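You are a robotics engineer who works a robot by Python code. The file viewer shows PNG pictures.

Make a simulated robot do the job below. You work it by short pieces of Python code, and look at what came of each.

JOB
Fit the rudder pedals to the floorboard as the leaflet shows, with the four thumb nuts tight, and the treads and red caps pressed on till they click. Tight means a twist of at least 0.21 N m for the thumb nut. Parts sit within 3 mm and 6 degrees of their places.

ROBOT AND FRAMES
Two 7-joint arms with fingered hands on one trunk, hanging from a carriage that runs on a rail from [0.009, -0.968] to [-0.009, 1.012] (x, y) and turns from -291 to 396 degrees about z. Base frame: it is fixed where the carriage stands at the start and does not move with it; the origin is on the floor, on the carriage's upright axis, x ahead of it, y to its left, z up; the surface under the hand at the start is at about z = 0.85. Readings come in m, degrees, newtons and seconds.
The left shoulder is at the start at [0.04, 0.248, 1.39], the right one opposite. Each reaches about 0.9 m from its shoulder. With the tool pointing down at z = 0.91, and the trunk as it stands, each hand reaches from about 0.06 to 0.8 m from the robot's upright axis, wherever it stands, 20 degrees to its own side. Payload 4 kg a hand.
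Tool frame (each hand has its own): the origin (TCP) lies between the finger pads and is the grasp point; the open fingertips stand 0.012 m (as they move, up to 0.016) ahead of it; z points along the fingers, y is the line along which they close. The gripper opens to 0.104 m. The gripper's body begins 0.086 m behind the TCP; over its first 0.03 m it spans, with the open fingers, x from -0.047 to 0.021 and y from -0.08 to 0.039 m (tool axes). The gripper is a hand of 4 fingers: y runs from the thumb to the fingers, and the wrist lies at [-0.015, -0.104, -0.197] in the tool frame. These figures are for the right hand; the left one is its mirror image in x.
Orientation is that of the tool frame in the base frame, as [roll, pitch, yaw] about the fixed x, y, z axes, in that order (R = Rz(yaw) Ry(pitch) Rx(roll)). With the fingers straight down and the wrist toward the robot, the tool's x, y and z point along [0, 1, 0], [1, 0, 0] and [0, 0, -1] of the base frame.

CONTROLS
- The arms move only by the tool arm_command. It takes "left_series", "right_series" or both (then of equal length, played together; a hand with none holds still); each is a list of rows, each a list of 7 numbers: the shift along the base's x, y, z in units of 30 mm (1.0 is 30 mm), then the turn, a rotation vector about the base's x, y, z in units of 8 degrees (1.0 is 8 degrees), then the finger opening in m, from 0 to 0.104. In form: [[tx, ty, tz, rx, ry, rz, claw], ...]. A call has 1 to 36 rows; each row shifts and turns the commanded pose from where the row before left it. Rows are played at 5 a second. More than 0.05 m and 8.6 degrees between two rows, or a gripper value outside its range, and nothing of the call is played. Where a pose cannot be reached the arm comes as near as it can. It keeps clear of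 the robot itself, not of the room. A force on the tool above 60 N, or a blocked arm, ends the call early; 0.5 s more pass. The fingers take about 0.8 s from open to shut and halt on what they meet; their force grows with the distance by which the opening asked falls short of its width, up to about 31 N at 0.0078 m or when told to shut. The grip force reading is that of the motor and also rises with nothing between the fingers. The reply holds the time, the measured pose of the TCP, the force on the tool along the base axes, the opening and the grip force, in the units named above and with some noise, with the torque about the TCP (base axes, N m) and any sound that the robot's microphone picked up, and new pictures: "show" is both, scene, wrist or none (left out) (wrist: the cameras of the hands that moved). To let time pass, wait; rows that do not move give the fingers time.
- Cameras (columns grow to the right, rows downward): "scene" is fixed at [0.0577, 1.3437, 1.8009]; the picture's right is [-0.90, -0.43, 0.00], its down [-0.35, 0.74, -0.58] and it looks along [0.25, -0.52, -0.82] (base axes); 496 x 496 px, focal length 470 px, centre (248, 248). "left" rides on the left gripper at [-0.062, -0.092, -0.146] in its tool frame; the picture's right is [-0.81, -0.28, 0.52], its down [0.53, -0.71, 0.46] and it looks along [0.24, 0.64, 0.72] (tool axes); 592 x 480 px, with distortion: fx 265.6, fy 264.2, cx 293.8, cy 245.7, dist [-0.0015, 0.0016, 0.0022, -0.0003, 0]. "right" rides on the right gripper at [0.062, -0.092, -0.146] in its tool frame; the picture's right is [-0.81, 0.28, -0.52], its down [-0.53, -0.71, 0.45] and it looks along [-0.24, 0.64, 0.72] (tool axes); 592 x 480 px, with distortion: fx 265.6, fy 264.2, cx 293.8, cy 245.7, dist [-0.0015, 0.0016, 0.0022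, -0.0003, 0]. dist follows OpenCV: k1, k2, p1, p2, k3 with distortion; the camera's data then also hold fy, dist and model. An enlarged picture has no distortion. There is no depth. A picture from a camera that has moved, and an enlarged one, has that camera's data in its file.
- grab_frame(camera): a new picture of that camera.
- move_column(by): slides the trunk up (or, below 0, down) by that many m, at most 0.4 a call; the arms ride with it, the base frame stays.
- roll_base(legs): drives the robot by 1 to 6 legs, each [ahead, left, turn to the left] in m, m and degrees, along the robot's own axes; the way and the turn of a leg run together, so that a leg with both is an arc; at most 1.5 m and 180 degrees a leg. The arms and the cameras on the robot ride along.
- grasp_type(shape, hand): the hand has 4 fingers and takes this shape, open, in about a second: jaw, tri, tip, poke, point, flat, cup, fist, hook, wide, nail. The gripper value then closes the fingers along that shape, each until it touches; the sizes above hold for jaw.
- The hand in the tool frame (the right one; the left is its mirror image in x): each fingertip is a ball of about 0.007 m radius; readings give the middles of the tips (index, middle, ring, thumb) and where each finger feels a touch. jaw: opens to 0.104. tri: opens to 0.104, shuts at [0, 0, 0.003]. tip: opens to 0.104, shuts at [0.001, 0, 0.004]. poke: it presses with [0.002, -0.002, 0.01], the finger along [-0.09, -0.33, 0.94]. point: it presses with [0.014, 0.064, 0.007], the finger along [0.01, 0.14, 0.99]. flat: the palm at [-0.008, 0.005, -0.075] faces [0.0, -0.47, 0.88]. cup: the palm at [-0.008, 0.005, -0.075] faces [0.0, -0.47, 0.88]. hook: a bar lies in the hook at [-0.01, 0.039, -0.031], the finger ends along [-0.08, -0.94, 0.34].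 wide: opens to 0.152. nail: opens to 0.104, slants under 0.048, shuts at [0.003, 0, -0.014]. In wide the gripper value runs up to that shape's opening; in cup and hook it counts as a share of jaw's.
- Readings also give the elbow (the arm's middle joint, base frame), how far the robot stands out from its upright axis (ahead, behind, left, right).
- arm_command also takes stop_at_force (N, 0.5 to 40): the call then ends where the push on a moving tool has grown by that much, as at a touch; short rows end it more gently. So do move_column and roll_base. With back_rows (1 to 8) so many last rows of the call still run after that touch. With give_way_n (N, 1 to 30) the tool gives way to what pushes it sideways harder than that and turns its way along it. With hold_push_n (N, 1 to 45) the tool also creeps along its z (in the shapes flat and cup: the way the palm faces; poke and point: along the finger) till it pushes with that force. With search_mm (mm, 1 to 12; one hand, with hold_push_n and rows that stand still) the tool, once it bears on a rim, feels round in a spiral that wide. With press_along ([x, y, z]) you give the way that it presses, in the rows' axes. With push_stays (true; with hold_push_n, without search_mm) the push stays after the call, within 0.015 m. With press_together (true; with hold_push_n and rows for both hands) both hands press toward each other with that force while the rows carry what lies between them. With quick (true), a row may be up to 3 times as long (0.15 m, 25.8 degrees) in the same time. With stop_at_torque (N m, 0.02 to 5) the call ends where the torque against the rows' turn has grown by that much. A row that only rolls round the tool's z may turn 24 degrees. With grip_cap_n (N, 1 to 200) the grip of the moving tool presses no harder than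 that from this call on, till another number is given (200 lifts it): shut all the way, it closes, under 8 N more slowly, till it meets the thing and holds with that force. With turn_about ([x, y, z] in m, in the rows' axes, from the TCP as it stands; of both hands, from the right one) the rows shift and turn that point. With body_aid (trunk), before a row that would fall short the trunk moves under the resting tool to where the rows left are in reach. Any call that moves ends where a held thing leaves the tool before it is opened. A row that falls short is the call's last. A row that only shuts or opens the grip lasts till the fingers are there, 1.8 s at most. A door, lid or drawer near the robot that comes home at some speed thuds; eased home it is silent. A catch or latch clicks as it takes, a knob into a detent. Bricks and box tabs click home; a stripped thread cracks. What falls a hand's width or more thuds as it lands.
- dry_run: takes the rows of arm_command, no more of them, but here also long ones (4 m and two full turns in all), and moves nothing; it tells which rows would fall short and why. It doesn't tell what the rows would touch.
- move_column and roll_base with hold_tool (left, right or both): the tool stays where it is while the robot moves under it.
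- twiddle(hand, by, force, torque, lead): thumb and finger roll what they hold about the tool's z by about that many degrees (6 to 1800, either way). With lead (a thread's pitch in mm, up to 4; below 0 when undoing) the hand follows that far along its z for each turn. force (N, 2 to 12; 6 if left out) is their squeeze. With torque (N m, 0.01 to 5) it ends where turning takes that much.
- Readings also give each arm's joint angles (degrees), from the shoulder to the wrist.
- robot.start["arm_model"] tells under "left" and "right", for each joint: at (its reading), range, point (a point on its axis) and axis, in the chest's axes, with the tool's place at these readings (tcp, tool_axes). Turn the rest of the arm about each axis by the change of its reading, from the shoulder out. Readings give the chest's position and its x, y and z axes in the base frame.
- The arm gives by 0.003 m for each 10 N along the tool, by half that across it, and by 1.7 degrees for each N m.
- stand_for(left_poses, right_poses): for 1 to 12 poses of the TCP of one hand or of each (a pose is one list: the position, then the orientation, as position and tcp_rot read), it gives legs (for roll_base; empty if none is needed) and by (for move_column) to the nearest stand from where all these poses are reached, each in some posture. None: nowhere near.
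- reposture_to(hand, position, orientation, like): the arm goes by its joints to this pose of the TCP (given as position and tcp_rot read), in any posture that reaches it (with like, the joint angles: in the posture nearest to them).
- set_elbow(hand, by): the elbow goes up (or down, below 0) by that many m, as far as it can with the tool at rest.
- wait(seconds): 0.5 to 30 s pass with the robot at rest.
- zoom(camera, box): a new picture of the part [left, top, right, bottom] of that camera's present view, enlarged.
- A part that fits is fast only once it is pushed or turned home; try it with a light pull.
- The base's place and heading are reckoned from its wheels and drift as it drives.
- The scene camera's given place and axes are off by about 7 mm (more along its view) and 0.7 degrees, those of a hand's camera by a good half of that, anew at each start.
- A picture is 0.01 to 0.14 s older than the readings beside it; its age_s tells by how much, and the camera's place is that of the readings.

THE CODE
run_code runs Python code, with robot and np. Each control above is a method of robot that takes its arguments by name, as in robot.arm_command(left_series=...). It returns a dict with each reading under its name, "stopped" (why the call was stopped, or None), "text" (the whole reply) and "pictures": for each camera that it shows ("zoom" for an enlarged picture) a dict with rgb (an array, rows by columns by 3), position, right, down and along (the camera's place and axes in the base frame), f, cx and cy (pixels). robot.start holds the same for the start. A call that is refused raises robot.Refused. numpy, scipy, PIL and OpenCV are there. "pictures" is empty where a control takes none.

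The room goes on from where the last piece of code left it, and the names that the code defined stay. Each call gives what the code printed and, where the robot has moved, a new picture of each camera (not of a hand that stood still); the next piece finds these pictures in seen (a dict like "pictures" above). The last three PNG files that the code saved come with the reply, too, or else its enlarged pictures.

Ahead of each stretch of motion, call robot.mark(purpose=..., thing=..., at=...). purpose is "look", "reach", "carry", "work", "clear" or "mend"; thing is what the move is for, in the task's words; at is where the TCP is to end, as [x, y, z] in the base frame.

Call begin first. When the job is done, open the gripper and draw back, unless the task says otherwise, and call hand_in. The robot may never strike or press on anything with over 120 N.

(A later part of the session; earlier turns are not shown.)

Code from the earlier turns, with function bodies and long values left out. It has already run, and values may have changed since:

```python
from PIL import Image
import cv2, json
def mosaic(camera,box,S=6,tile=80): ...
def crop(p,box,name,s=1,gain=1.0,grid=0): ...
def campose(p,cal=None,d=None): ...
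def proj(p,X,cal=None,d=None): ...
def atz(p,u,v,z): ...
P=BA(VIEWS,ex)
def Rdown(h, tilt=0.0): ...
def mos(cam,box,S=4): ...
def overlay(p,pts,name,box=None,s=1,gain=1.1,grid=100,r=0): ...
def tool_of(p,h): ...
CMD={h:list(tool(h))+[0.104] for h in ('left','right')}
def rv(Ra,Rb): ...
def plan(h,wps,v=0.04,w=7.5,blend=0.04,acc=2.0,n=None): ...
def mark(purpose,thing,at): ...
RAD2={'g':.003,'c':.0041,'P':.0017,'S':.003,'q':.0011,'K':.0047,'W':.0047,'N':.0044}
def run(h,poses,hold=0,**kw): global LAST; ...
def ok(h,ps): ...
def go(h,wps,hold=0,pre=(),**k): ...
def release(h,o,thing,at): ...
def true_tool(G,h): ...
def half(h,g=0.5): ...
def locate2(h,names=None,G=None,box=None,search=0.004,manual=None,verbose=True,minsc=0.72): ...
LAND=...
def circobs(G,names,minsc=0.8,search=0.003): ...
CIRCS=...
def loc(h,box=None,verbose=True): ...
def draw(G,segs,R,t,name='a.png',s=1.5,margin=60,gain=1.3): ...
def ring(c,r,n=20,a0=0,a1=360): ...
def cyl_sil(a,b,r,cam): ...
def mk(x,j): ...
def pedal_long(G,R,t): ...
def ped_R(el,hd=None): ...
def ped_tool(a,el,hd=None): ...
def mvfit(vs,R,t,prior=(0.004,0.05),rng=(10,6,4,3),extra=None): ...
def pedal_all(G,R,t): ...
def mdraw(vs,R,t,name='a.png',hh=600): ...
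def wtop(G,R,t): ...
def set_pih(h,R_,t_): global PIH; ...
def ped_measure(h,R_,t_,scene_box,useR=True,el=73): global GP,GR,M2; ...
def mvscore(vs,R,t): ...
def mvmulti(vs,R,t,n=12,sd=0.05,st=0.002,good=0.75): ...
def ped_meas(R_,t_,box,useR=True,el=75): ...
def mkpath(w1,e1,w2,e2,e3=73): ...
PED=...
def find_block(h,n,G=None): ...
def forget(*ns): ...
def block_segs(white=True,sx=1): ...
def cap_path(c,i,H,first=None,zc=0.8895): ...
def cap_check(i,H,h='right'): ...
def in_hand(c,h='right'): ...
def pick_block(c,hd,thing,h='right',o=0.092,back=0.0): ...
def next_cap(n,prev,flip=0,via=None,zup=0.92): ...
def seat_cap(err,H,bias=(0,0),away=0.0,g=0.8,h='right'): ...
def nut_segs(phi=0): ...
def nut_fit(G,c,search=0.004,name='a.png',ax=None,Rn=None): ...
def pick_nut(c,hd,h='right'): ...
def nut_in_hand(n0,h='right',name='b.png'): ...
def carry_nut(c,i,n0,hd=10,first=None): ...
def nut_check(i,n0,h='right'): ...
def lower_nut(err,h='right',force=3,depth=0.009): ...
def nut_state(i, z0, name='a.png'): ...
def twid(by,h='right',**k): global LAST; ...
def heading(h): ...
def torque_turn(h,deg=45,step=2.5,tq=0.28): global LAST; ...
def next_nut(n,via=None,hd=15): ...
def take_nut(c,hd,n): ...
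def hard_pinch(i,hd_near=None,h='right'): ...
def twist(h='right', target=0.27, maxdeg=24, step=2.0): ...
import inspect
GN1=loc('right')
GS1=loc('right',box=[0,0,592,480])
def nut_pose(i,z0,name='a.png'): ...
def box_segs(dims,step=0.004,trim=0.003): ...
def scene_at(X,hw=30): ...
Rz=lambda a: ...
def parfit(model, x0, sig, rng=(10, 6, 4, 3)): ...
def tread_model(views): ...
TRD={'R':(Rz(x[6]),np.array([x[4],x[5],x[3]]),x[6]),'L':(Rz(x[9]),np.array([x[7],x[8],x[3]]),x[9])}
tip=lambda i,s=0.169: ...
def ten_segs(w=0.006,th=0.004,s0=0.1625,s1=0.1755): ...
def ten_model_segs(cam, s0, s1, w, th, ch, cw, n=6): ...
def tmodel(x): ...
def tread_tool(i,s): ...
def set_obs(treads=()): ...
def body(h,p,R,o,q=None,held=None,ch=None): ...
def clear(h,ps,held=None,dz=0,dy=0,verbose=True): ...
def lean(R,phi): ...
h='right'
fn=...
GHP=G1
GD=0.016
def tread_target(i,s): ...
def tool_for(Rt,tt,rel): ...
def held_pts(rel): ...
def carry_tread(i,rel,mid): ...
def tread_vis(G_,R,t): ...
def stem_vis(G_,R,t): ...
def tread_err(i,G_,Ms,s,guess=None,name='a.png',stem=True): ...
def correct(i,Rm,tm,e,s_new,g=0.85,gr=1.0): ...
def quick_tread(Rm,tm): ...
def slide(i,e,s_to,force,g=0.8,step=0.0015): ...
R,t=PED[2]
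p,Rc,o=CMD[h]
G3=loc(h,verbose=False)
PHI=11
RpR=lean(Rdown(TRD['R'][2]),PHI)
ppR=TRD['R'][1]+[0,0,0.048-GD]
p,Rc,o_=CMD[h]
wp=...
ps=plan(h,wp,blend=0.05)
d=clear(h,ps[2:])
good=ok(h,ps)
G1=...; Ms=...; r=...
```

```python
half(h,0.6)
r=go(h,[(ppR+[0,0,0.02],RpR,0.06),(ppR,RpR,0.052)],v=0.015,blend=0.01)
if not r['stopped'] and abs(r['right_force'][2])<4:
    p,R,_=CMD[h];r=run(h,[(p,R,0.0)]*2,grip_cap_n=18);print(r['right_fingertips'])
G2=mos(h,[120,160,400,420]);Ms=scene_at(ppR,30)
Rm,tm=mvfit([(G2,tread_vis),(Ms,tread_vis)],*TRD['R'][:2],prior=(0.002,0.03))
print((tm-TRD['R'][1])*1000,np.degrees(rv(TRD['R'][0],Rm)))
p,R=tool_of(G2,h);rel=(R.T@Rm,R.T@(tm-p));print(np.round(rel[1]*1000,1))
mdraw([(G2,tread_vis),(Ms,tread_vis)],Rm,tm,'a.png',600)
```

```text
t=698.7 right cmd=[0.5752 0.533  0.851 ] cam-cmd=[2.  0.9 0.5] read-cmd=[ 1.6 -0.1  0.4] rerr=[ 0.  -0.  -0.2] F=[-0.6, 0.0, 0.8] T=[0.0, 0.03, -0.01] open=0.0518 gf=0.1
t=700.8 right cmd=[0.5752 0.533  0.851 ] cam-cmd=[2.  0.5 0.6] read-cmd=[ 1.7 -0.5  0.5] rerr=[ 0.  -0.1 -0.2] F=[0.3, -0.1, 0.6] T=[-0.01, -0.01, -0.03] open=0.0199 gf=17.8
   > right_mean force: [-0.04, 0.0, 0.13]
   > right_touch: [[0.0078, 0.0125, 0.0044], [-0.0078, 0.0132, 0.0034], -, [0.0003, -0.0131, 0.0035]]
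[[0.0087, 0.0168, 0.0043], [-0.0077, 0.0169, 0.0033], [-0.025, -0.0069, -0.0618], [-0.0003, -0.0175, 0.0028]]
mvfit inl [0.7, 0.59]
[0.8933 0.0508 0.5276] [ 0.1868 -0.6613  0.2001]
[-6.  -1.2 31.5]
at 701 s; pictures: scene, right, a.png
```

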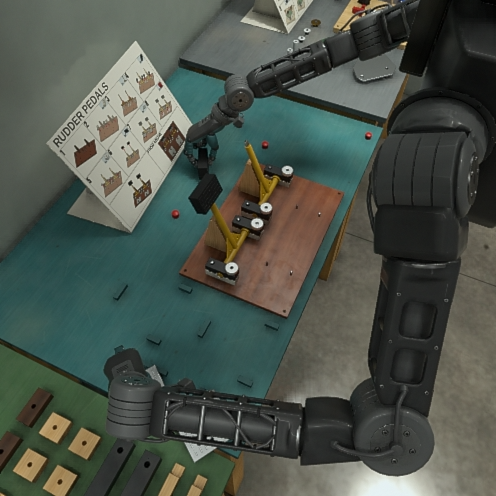

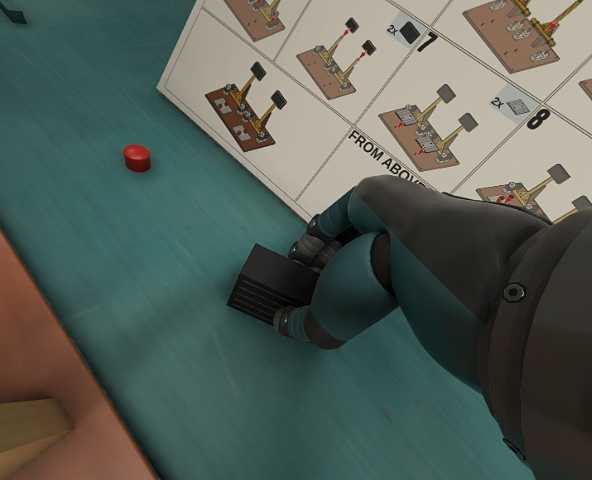

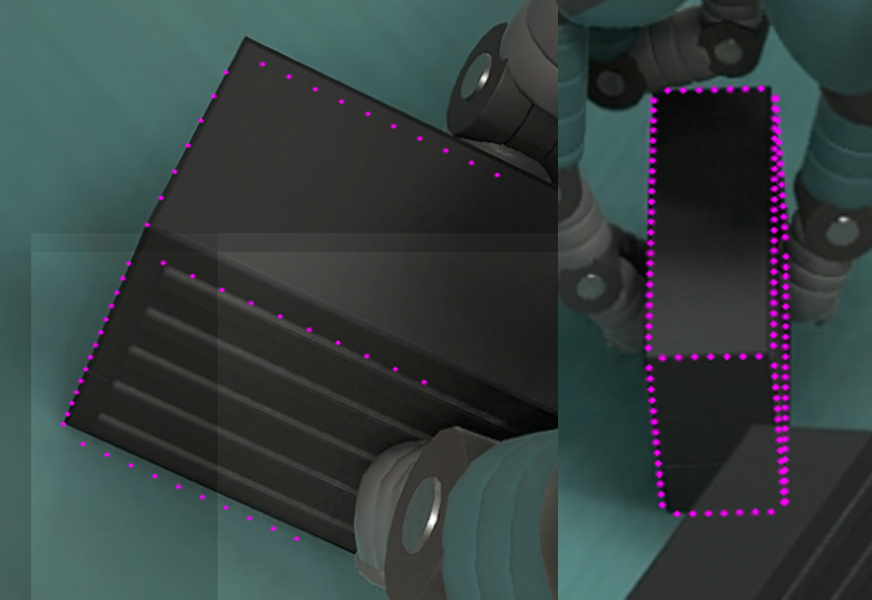

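```python
Rm,tm=mvfit([(G2,tread_vis)],TRD['R'][0],TRD['R'][1]+[0.002,0.001,0],prior=(0.001,0.02),rng=(8,5,3,3))
p,R=tool_of(G2,h);rel=(R.T@Rm,R.T@(tm-p));print(np.round(rel[1]*1000,1))
mdraw([(G2,tread_vis),(Ms,tread_vis)],Rm,tm,'b.png',500)
half(h,0.6)
wp,ps,d,ph=carry_tread(1,rel,0.45)
if d>0.012 and ok(h,ps) and abs(rel[1][1])<0.001:
    mark('carry','tread',list(tool_for(*tread_target(1,0.161),rel)[0]));r=run(h,ps,hold=1);print(r['right_joint angles'])
    G3=loc(h,box=[0,60,592,480]);Ms=scene_at(tip(1,0.17),36)
    Rm,tm,e=tread_err(1,G3,Ms,0.181)
```

```text
mvfit inl [0.98]
[-5.8 -0.1 31.6]
9 rows; joint margin 38 [('cam', 'stem1', 33, 0), ('held', 'stem1', 55, 8), ('thumb', 'stem1', 71, 8), ('brk', 'stem1', 78, 0), ('finger', 'stem1', 81, 8), ('cam', 'post1', 85, 0)] [ 65.  44. -80. 106.  60. -69.  63.]
t=703.7 right cmd=[0.445  0.5597 1.0463] cam-cmd=[-1.6 -1.6  1.4] read-cmd=[-0.7 -0.3  1.8] rerr=[ 0.2 -0.1 -0. ] F=[-0.4, 0.1, -0.4] T=[0.01, -0.03, -0.02] open=0.0196 gf=17.4
   > right_touch: [[0.0083, 0.0117, 0.0038], [-0.0079, 0.012, 0.0039], -, [0.0019, -0.0142, 0.0028]]
[45.1, 43.8, -61.9, 115.1, 49.7, -81.7, 66.8]
too few landmarks ['q1']
mvfit inl [0.63, 0.89]
inl [0.71, 0.98]
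stem offset [-1.4 -0.7]
tread bottom in pedal frame (s,y,n) [182.3   0.3   1.6] rot about (stem,y,n) [-0.3  -1.92 -0.39]
at 704 s; pictures: scene, right, b.png, a.png
```

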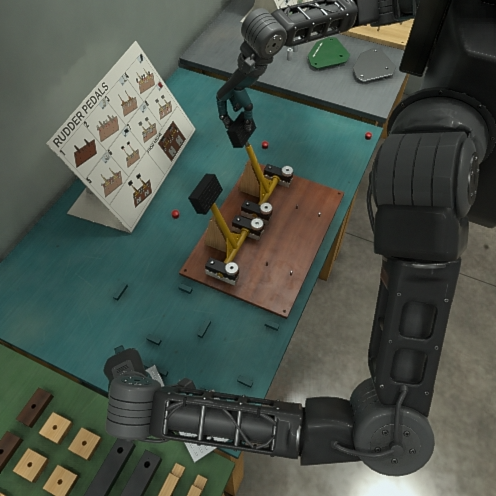

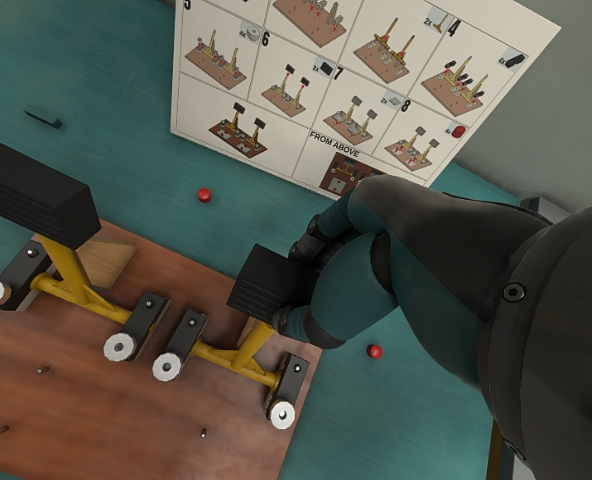

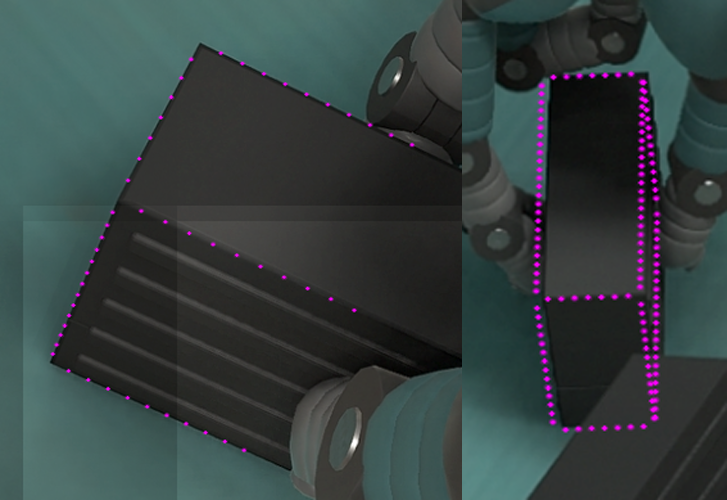

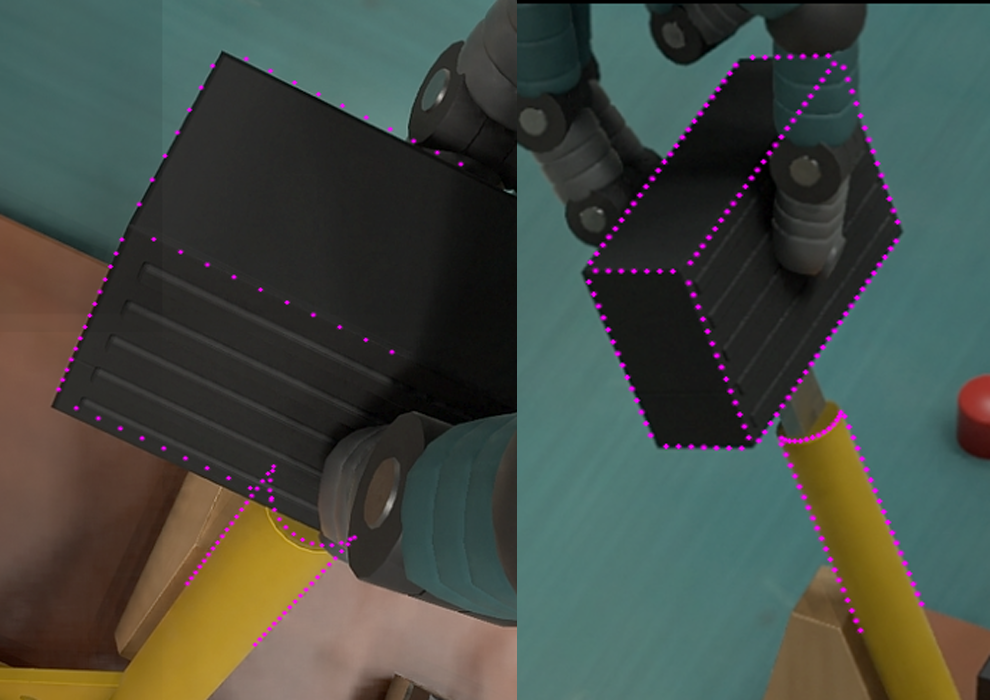

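```python
overlay(G3,{n:P[n] for n in LAND if n in P},'a.png',s=0.6)
```

```text
at 704 s; pictures: a.png
```

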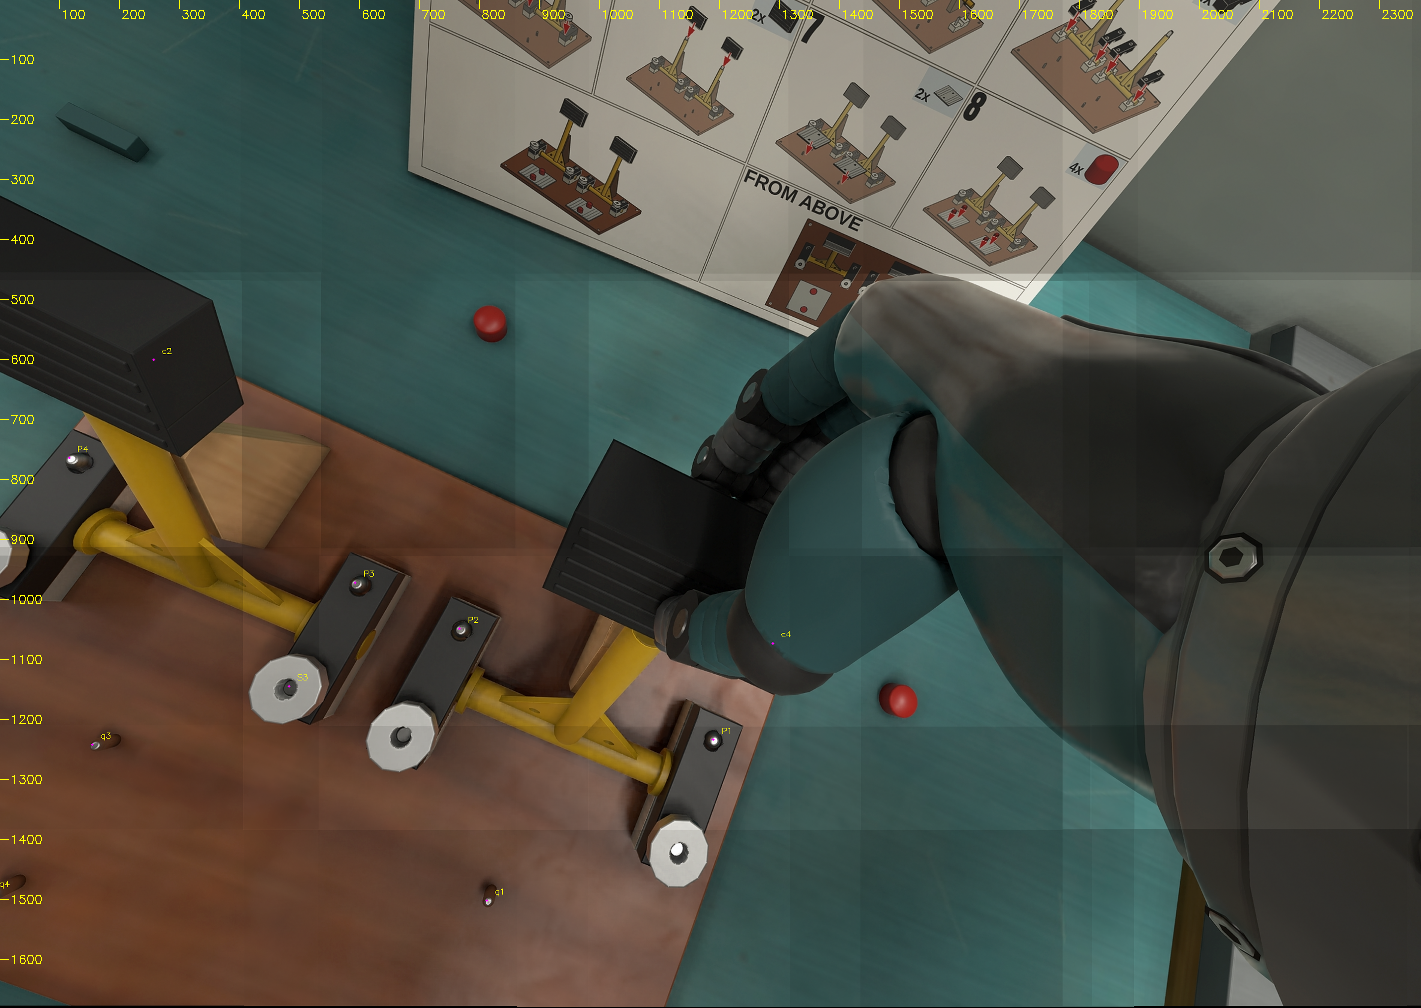

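```python
forget('S3','S4');RAD2['T']=0.0147
for i in (1,2,3,4): P['T%d'%i]=np.r_[P['S%d'%i][:2],0.8827]
def loc(h,box=None,verbose=True,G=None):
    G=G or mos(h,box or ([0,60,530,480] if h=='right' else [62,60,592,480]))
    m=circobs(G,CIRCS,0.85);m.update(circobs(G,['T1','T2','T3','T4'],0.7))
    return locate2(h,G=G,manual=m,verbose=verbose,minsc=0.68)
G3=loc(h,G=G3);pose=true_tool(G3,h)
Rm,tm,e=tread_err(1,G3,Ms,0.181,guess=(pose[1]@rel[0],pose[0]+pose[1]@rel[1]))
```

```text
locate [-0.   0.5  0.4  1.2 -0.6  0. ] {'q1': (0.7, 0.79), 'T1': (0.3, 0.0), 'T2': (0.7, 0.0), 'T3': (0.6, 0.0)}
mvfit inl [0.67, 0.9]
inl [0.92, 0.8]
stem offset [-0.3  0.2]
tread bottom in pedal frame (s,y,n) [182.7  -0.    1.5] rot about (stem,y,n) [-0.26 -1.24 -0.43]
at 704 s; pictures: a.png
```

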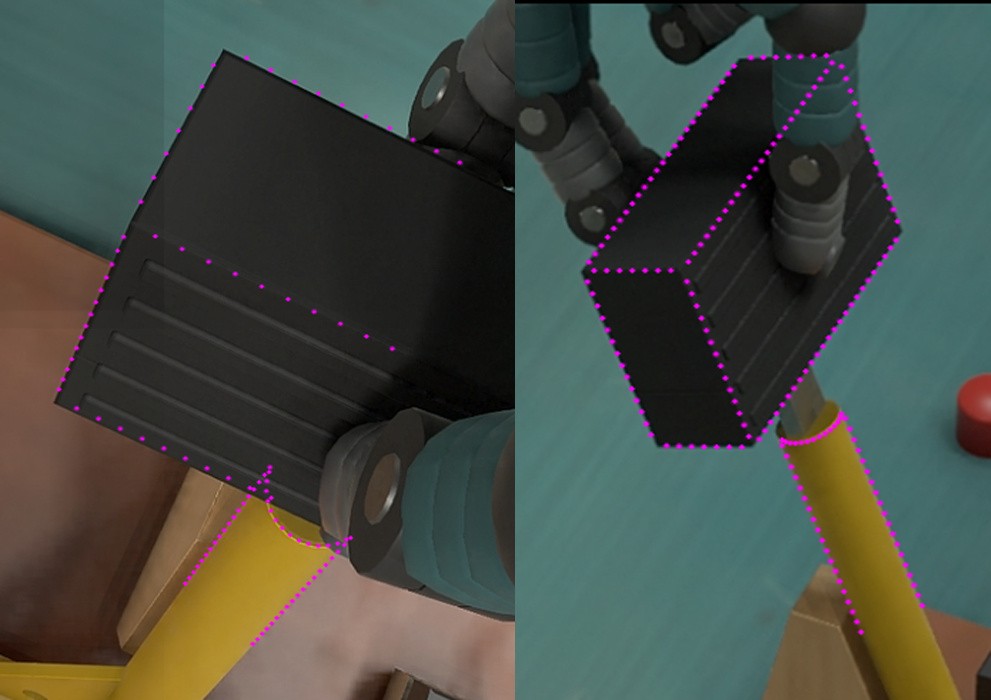

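```python
mark('work','tread',list(tool_for(*tread_target(1,0.161),rel)[0]))
e=np.array([0.1822,-0.0004,0.0013])
r=slide(1,e,0.159,5)
def tread_now(i):
    G_=loc(h,verbose=False);Ms=scene_at(tip(i,0.17),36);pose=true_tool(G_,h)
    return tread_err(i,G_,Ms,0,guess=(pose[1]@rel[0],pose[0]+pose[1]@rel[1]),stem=False)
Rm,tm,e=tread_now(1)
```

```text
t=707.2 right cmd=[0.4373 0.56   1.0248] cam-cmd=[ 0.9 -0.6  1.4] read-cmd=[ 1.8 -0.4  3.1] rerr=[ 0.2 -0.2  0.1] F=[0.1, 0.2, 1.4] T=[0.01, 0.02, 0.01] open=0.0177 gf=18.1
   > right_touch: [[0.0096, 0.0125, 0.0027], [-0.0088, 0.0123, 0.0033], -, [0.0011, -0.0144, 0.0031]]
went 22.800000000000068 F(s,y,n) [1.3 0.2 0.4]
mvfit inl [1.0, 0.89]
tread bottom in pedal frame (s,y,n) [160.5  -0.2  -0.3] rot about (stem,y,n) [ 0.32 -0.22 -0.03]
at 707 s; pictures: scene, right, a.png
```

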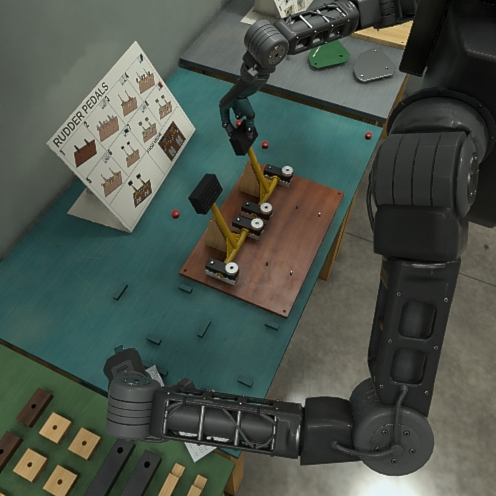

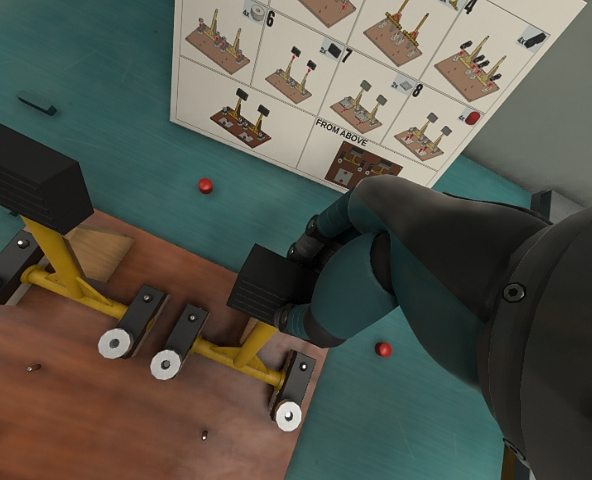

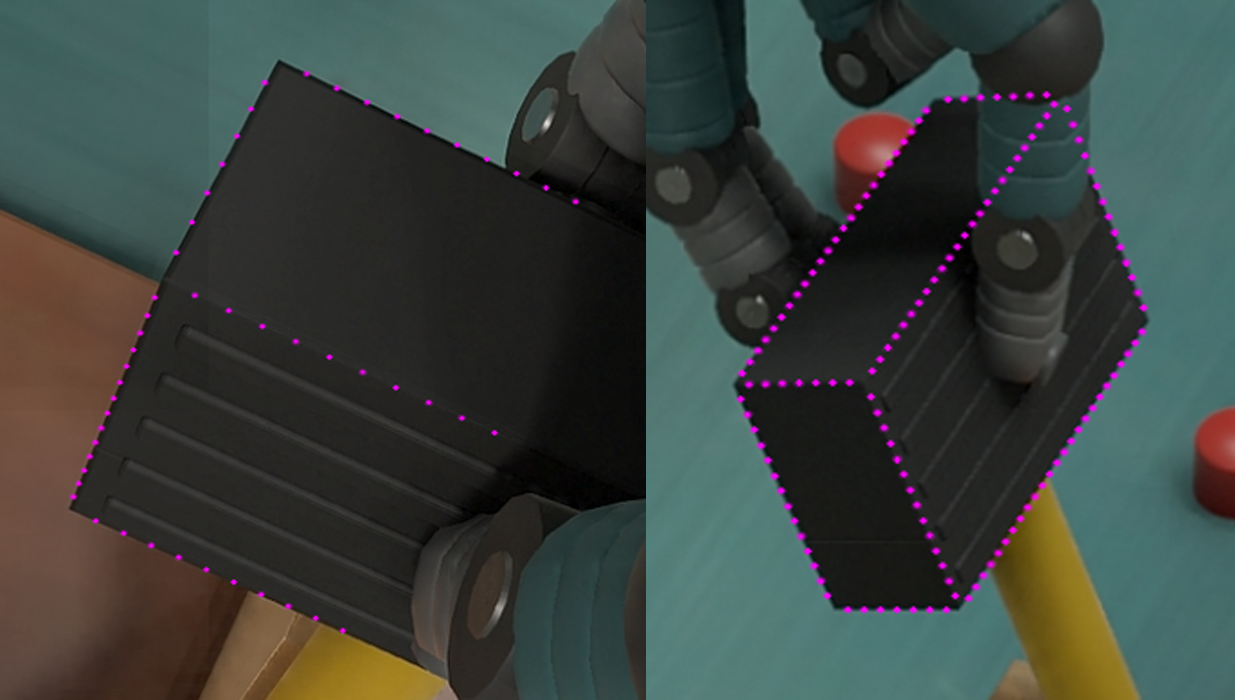

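```python
R,t=PED[1];p,Rc,o=CMD[h]
r=run(h,[(p-R[:,0]*d,Rc,o) for d in np.arange(0.001,0.0111,0.001)],stop_at_force=20,grip_cap_n=22)
print('F(s,y,n)',np.round(np.array(r[h+'_force'])@R,1))
Rm,tm,e=tread_now(1)
```

```text
t=709.9 right cmd=[0.4332 0.56   1.0146] cam-cmd=[4.6 0.  9.2] read-cmd=[ 5.3  0.3 10.8] rerr=[ 0.4 -0.5  0.2] F=[1.3, -2.6, 18.9] T=[-0.01, 0.12, 0.03] open=0.0185 gf=22.0
   > right_touch: [[0.0087, 0.0121, 0.0029], [-0.008, 0.0112, 0.0038], -, [0.001, -0.0146, 0.0035]]
   > heard: snap
F(s,y,n) [18.  -2.6  6. ]
mvfit inl [0.91, 0.88]
tread bottom in pedal frame (s,y,n) [159.4   0.1  -0.4] rot about (stem,y,n) [-0.53 -0.31 -0.1 ]
at 710 s; pictures: scene, a.png
```

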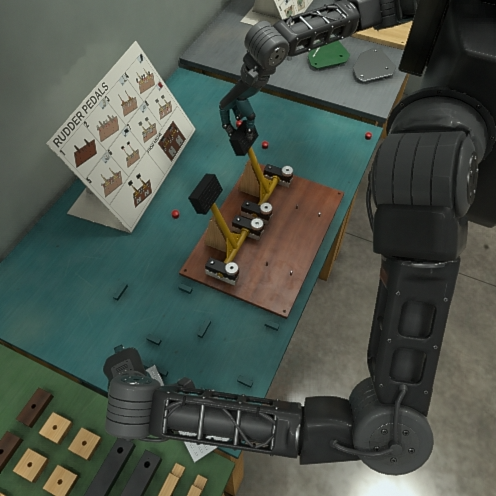

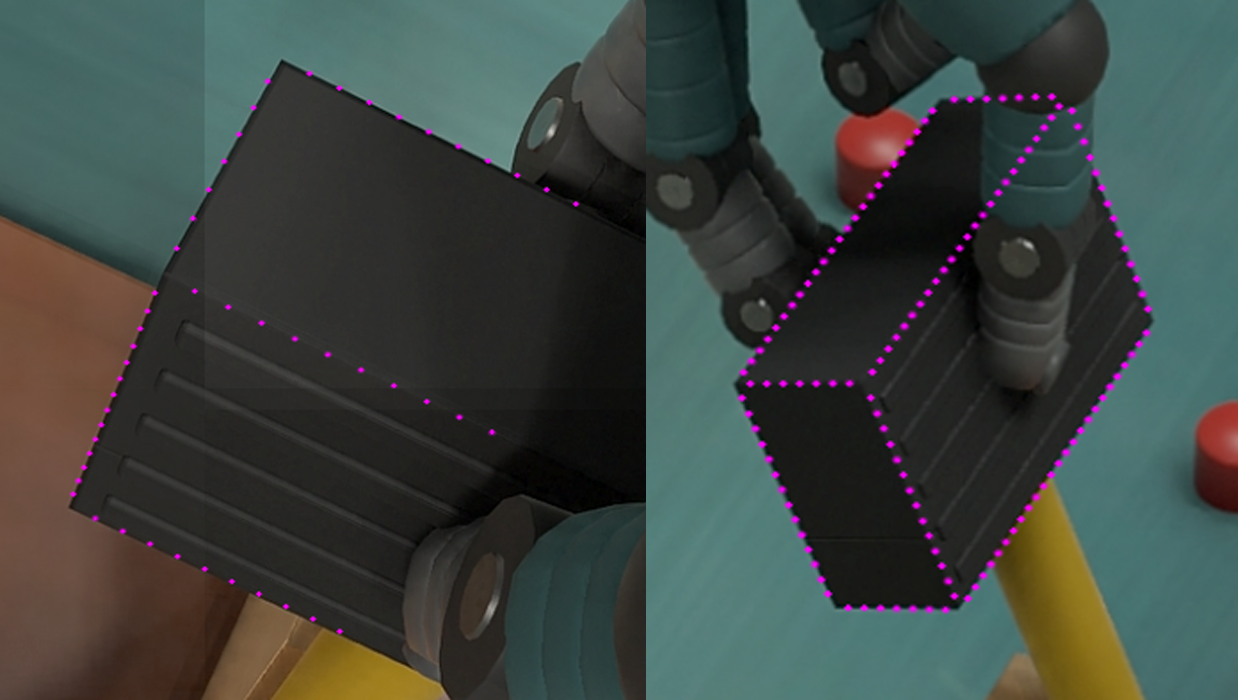

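```python
p,Rc,o=CMD[h]
r=run(h,[(p+R[:,0]*d,Rc,o) for d in (0.004,0.009,0.012,0.014,0.015)],hold=2)
print('F(s,y,n)',np.round(np.array(r[h+'_mean force'])@R,1))
Rm,tm,e=tread_now(1)
GT1=loc(h,box=[0,0,592,480])
Lf=mosaic('right',[190,20,520,200],S=6,tile=78);crop(Lf,[0,0,3000,3000],'b.png',0.85,1.2)
```

```text
t=711.3 right cmd=[0.4388 0.56   1.0285] cam-cmd=[-2.1  0.  -2.3] read-cmd=[-1.8 -0.1 -1.6] rerr=[ 0.2 -0.1  0.2] F=[-2.0, 0.3, -6.2] T=[0.02, -0.01, 0.03] open=0.0179 gf=22.2
   > right_mean force: [-1.83, 0.59, -6.22]
   > right_touch: [[0.007, 0.0117, 0.0025], [-0.0103, 0.0119, 0.003], -, [0.0002, -0.0134, 0.0019]]
F(s,y,n) [-6.4  0.6 -0.7]
mvfit inl [0.96, 0.84]
tread bottom in pedal frame (s,y,n) [160.5  -0.2   0.4] rot about (stem,y,n) [-0.41 -0.52 -0.05]
locate [ 0.3 -0.5  1.4  1.9 -1.4 -1.4] {'P4': (0.5, 0.92), 'q1': (0.5, 0.8), 'T1': (0.5, 0.0), 'T2': (0.9, 0.0), 'T3': (0.3, 0.0)}
at 711 s; pictures: scene, right, a.png, b.png
```

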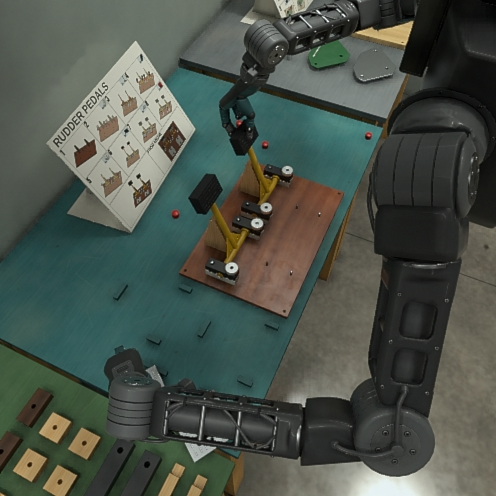

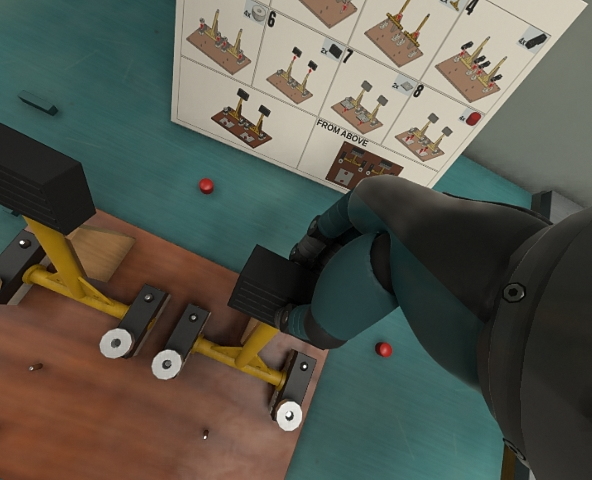

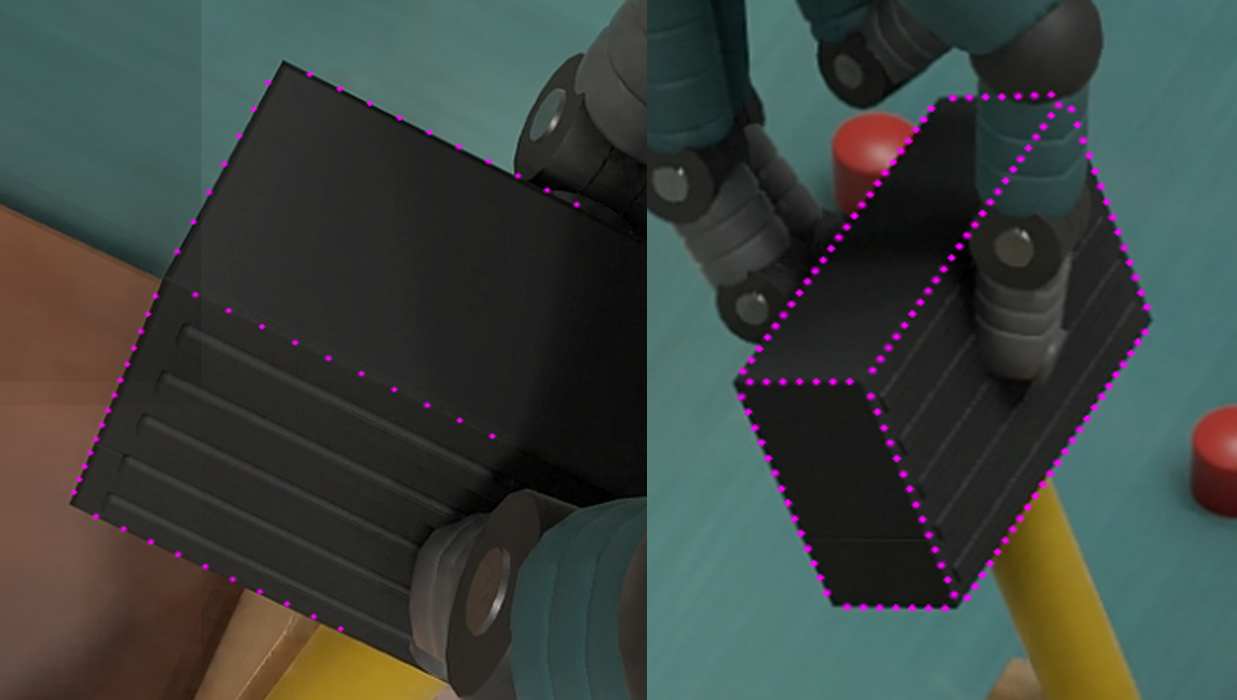

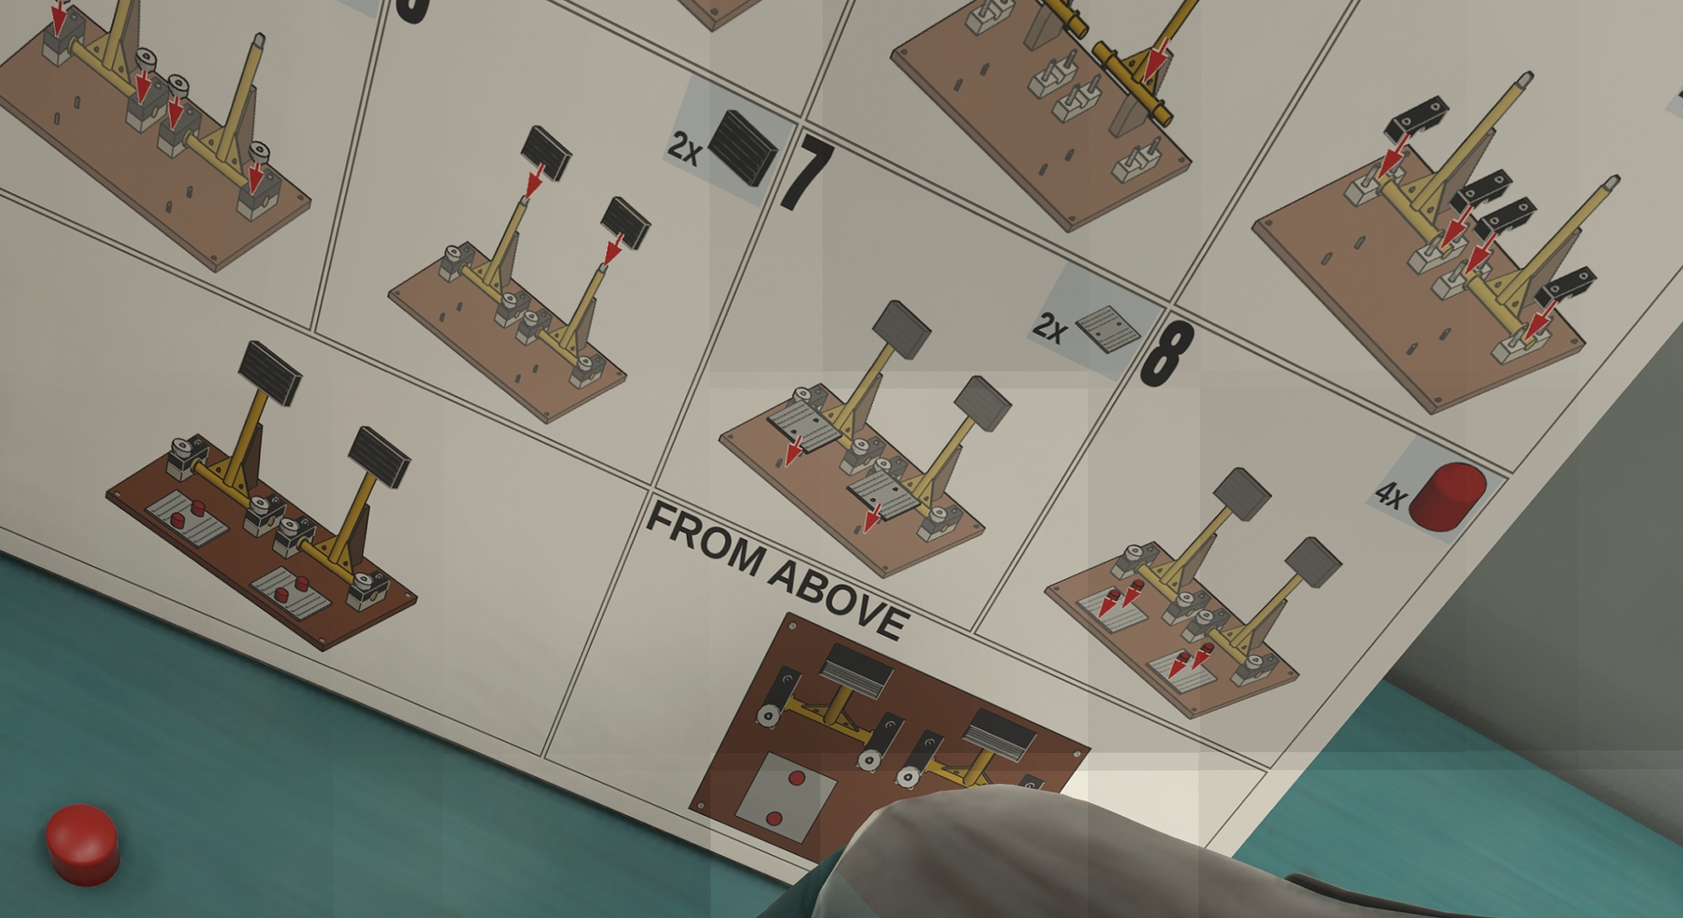

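```python
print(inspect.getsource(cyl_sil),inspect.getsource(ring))
def redblob(G_,X,rad=0.03):
    u=proj(G_,X);s=G_['f']/np.linalg.norm(campose(G_)[1]-X);hw=int(rad*s);x0,y0=int(u[0])-hw,int(u[1])-hw
    im=G_['rgb'][max(0,y0):y0+2*hw,max(0,x0):x0+2*hw].astype(float)
    if im.size==0: return None
    m=(im[...,0]>1.6*im[...,1])&(im[...,0]>1.6*im[...,2])&(im[...,0]>25)
    n,lab,st,ce=cv2.connectedComponentsWithStats(m.astype(np.uint8))
    if n<2: return None
    k=1+st[1:,4].argmax();return ce[k]+[max(0,x0),max(0,y0)]
RC={'A':[0.564,0.319],'B':[0.4545,0.370],'C':[0.17,0.195],'D':[0.55,0.71]};RV={}
for n,c_ in RC.items():
    X=np.r_[c_,0.826];Ms=scene_at(X,22);vs=[Ms]+{'A':[GN1],'B':[GT1],'C':[],'D':[GT1,G1,GS1,GHP]}[n];RV[n]=vs
    for g in vs:
        u=redblob(g,X);print(n,g['cam'],None if u is None else atz(g,*u,0.826))
ims=[]
for n in RC:
    for g in RV[n]:
        X=np.r_[RC[n],0.826];u=redblob(g,X)
        if u is None: continue
        hw=int(0.018*g['f']/np.linalg.norm(campose(g)[1]-X));ims.append(cv2.resize(cv2.getRectSubPix(g['rgb'],(2*hw,2*hw),tuple(map(float,u))),(300,300),interpolation=cv2.INTER_CUBIC))
while len(ims)%5: ims.append(ims[0]*0)
Image.fromarray(np.vstack([np.hstack(ims[i:i+5]) for i in range(0,len(ims),5)])).save('a.png')
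```

```text
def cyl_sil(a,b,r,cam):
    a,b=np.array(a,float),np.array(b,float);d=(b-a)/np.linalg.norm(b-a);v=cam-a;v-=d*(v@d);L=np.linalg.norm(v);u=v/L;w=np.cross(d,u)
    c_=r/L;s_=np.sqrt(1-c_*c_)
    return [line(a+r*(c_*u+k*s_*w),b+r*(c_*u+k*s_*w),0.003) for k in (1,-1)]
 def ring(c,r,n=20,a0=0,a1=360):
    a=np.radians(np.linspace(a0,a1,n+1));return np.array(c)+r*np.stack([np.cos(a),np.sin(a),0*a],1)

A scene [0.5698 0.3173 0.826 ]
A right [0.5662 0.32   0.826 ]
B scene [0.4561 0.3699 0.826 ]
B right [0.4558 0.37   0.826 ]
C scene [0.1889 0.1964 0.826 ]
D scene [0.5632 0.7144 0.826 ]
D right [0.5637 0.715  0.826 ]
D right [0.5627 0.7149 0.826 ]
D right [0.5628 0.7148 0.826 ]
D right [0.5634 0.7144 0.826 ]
at 711 s; pictures: a.png
```

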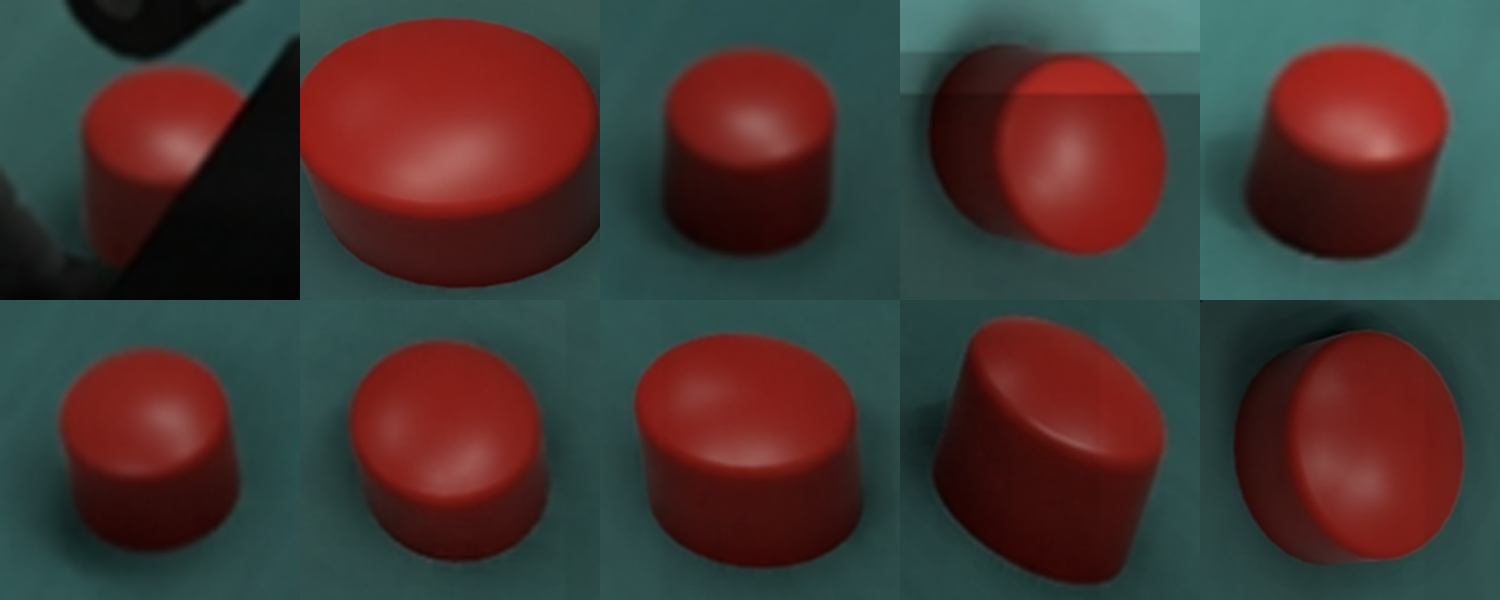

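```python
def cap_segs(cam,r,H):
    a=np.degrees(np.arctan2(cam[1],cam[0]))
    return [ring([0,0,0],r,16,a-80,a+80),ring([0,0,H],r,16,a+100,a+260)]+[np.linspace(s[0],s[-1],5) for s in cyl_sil([0,0,0.002],[0,0,H-0.002],r,cam)]
RC={'A':[0.5662,0.32],'B':[0.456,0.370],'C':[0.1889,0.1964],'D':[0.563,0.7147]};RV['A']=RV['A'][1:]
def cmodel(x):
    out=[]
    for j,n in enumerate('ABCD'):
        t=np.r_[x[2+2*j:4+2*j],0.819]
        for g in RV[n]: out.append((g,[s+t for s in cap_segs(campose(g)[1]-t,x[0],x[1])]))
    return out
x=parfit(cmodel,[0.01,0.016]+sum([RC[n] for n in 'ABCD'],[]),[.002]*10,rng=(14,8,5,3));print(np.round(x,4))
CR,CH=x[:2];RC={n:x[2+2*j:4+2*j] for j,n in enumerate('ABCD')}
ims=[cv2.resize(draw(g,sg,np.eye(3),np.zeros(3),None,3,15),(300,300)) for g,sg in cmodel(x)]
while len(ims)%5: ims.append(ims[0]*0)
Image.fromarray(np.vstack([np.hstack(ims[i:i+5]) for i in range(0,len(ims),5)])).save('a.png')
set_obs(treads=(1,2))
for hh,hds,sg in (('right',(45,60,75,90),1),('left',(-45,-60,-75,-90),-1)):
    for hd_ in hds:
        for phi in (0,10,20):
            print(hh,hd_,phi,end=' ');clear(hh,[(np.r_[RC['D'],z],lean(Rdown(hd_),sg*phi),0.04) for z in (0.88,0.834)])
```

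```text
inl [0.9, 1.0, 1.0, 1.0, 1.0, 1.0, 1.0, 1.0, 1.0]
[0.0098 0.0139 0.5663 0.3191 0.4559 0.3705 0.1892 0.197  0.5631 0.7147]
right 45 0 2 rows; joint margin 29 [('forearm', 'tread1', -28, 1), ('wrist', 'tread1', -3, 1), ('cam', 'tread2', 6, 0), ('forearm', 'stem1', 7, 1), ('wrist', 'stem1', 38, 1), ('brk', 'tread2', 38, 0)] [ 43.   6. -73.  53.  44. -33.   4.]
right 45 10 2 rows; joint margin 28 [('forearm', 'tread1', -24, 1), ('forearm', 'stem1', 10, 1), ('wrist', 'tread1', 11, 1), ('cam', 'tread2', 28, 0), ('wrist', 'stem1', 43, 1), ('fl', 'tread1', 46, 0)] [ 44.   5. -71.  46.  67. -33. -13.]
right 45 20 2 rows; joint margin 24 [('forearm', 'tread1', -21, 1), ('forearm', 'stem1', 15, 1), ('wrist', 'tread1', 35, 1), ('cam', 'tread1', 39, 0), ('cam', 'tread2', 55, 0), ('wrist', 'stem1', 56, 1)] [ 45.   1. -63.  34.  85. -38. -33.]
right 60 0 2 rows; joint margin 28 [('forearm', 'tread1', -19, 1), ('wrist', 'tread1', 13, 1), ('forearm', 'stem1', 16, 1), ('cam', 'tread2', 35, 0), ('cam', 'tread1', 38, 0), ('wrist', 'stem1', 49, 1)] [ 45.   5. -71.  46.  67. -35. -30.]
right 60 10 2 rows; joint margin 22 [('forearm', 'tread1', -8, 1), ('forearm', 'stem1', 25, 1), ('cam', 'tread1', 32, 0), ('wrist', 'tread1', 40, 1), ('cam', 'tread2', 55, 0), ('brk', 'tread1', 64, 0)] [ 47.  -1. -66.  32.  84. -41. -47.]
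right 60 20 2 rows; joint margin -11 [('forearm', 'tread1', 3, 1), ('forearm', 'stem1', 37, 1), ('cam', 'tread1', 40, 0), ('wrist', 'tread1', 69, 1), ('cam', 'stem1', 76, 1), ('brk', 'tread1', 79, 0)] [ 50. -11. -40.  10.  77. -51. -62.]
right 75 0 2 rows; joint margin 22 [('forearm', 'tread1', -5, 1), ('cam', 'tread1', 18, 0), ('forearm', 'stem1', 27, 1), ('wrist', 'tread1', 38, 1), ('brk', 'tread1', 58, 0), ('cam', 'stem1', 59, 1)] [ 47.  -1. -68.  34.  83. -42. -61.]
right 75 10 2 rows; joint margin -10 [('forearm', 'tread1', 12, 1), ('cam', 'tread1', 33, 0), ('forearm', 'stem1', 46, 1), ('cam', 'stem1', 70, 1), ('wrist', 'tread1', 70, 1), ('brk', 'tread1', 77, 0)] [ 51. -12. -43.  10.  74. -52. -75.]
right 75 20 2 rows; joint margin -34 [('forearm', 'tread1', 16, 1), ('forearm', 'stem1', 50, 1), ('cam', 'tread1', 56, 0), ('cam', 'stem1', 88, 1), ('brk', 'tread1', 99, 0), ('wrist', 'tread1', 102, 1)] [ 51. -11. -35.  10.  71. -59. -72.]
right 90 0 2 rows; joint margin -6 [('forearm', 'tread1', 14, 1), ('cam', 'tread1', 24, 0), ('forearm', 'stem1', 49, 1), ('cam', 'stem1', 60, 1), ('wrist', 'tread1', 65, 1), ('brk', 'tread1', 72, 0)] [ 52. -13. -45.  10.  75. -53. -91.]
right 90 10 2 rows; joint margin -31 [('forearm', 'tread1', 23, 1), ('cam', 'tread1', 51, 0), ('forearm', 'stem1', 57, 1), ('cam', 'stem1', 82, 1), ('brk', 'tread1', 97, 0), ('wrist', 'tread1', 99, 1)] [ 52. -12. -42.  10.  72. -60. -86.]
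right 90 20 2 rows; joint margin -57 [('forearm', 'tread1', 28, 1), ('forearm', 'stem1', 61, 1), ('cam', 'tread1', 80, 0), ('cam', 'stem1', 108, 1), ('forearm', 'tread2', 117, 1), ('finger', 'post2', 121, 0)] [ 53. -12. -38.  10.  70. -66. -81.]
left -45 0 2 rows; joint margin 42 [('cam', 'tread2', -20, 0), ('forearm', 'tread2', -20, 1), ('wrist', 'tread2', -13, 1), ('cam', 'stem2', -1, 1), ('brk', 'tread2', 15, 0), ('fl', 'tread2', 21, 0)] [ 37.  19. -63.  64.  49. -36.  -8.]
left -45 10 2 rows; joint margin 41 [('cam', 'tread2', -7, 0), ('cam', 'stem2', 9, 1), ('forearm', 'tread2', 9, 1), ('wrist', 'tread2', 16, 1), ('brk', 'tread2', 33, 0), ('fl', 'tread2', 40, 0)] [ 38.  18. -60.  57.  68. -38. -23.]
left -45 20 2 rows; joint margin 37 [('cam', 'tread2', 13, 0), ('forearm', 'tread2', 30, 1), ('cam', 'stem2', 33, 1), ('wrist', 'tread2', 48, 1), ('brk', 'tread2', 52, 0), ('fl', 'tread2', 60, 0)] [ 39.  14. -53.  46.  82. -45. -37.]
left -60 0 2 rows; joint margin 40 [('cam', 'tread2', -20, 0), ('forearm', 'tread2', 4, 1), ('cam', 'stem2', 4, 1), ('wrist', 'tread2', 13, 1), ('brk', 'tread2', 27, 0), ('fl', 'tread2', 39, 0)] [ 39.  17. -61.  58.  67. -40. -39.]
left -60 10 2 rows; joint margin 36 [('cam', 'tread2', 6, 0), ('forearm', 'tread2', 23, 1), ('cam', 'stem2', 29, 1), ('wrist', 'tread2', 46, 1), ('brk', 'tread2', 50, 0), ('fl', 'tread2', 62, 0)] [ 41.  13. -57.  46.  80. -47. -50.]
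left -60 20 2 rows; joint margin 22 [('cam', 'tread2', 31, 0), ('forearm', 'tread2', 35, 1), ('cam', 'stem2', 58, 1), ('brk', 'tread2', 74, 0), ('wrist', 'tread2', 79, 1), ('forearm', 'stem2', 83, 1)] [ 47.   4. -49.  24.  88. -56. -62.]
left -75 0 2 rows; joint margin 36 [('cam', 'tread2', -3, 0), ('forearm', 'tread2', 18, 1), ('cam', 'stem2', 31, 1), ('wrist', 'tread2', 40, 1), ('brk', 'tread2', 45, 0), ('fl', 'tread2', 58, 0)] [ 42.  13. -59.  48.  79. -48. -64.]
left -75 10 2 rows; joint margin 26 [('cam', 'tread2', 26, 0), ('forearm', 'tread2', 31, 1), ('cam', 'stem2', 56, 1), ('brk', 'tread2', 71, 0), ('wrist', 'tread2', 74, 1), ('forearm', 'stem2', 79, 1)] [ 47.   5. -55.  28.  87. -57. -73.]
left -75 20 2 rows; joint margin -19 [('forearm', 'tread2', 39, 1), ('cam', 'tread2', 55, 0), ('cam', 'stem2', 84, 1), ('forearm', 'stem2', 87, 1), ('brk', 'tread2', 96, 0), ('wrist', 'tread2', 108, 1)] [ 52.  -3. -38.  10.  77. -66. -79.]
left -90 0 2 rows; joint margin 30 [('cam', 'tread2', 25, 0), ('forearm', 'tread2', 28, 1), ('cam', 'stem2', 62, 1), ('brk', 'tread2', 66, 0), ('wrist', 'tread2', 67, 1), ('forearm', 'stem2', 76, 1)] [ 46.   7. -58.  34.  86. -58. -86.]
left -90 10 2 rows; joint margin -14 [('forearm', 'tread2', 37, 1), ('cam', 'tread2', 52, 0), ('cam', 'stem2', 84, 1), ('forearm', 'stem2', 84, 1), ('brk', 'tread2', 92, 0), ('wrist', 'tread2', 101, 1)] [ 53.  -4. -45.  10.  79. -66. -93.]
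left -90 20 2 rows; joint margin -41 [('forearm', 'tread2', 43, 1), ('cam', 'tread2', 81, 0), ('forearm', 'stem2', 90, 1), ('cam', 'stem2', 109, 1), ('brk', 'tread2', 119, 0), ('palm', 'tread2', 125, 0)] [ 54.  -3. -48.  10.  83. -72. -87.]
at 711 s; pictures: a.png
```

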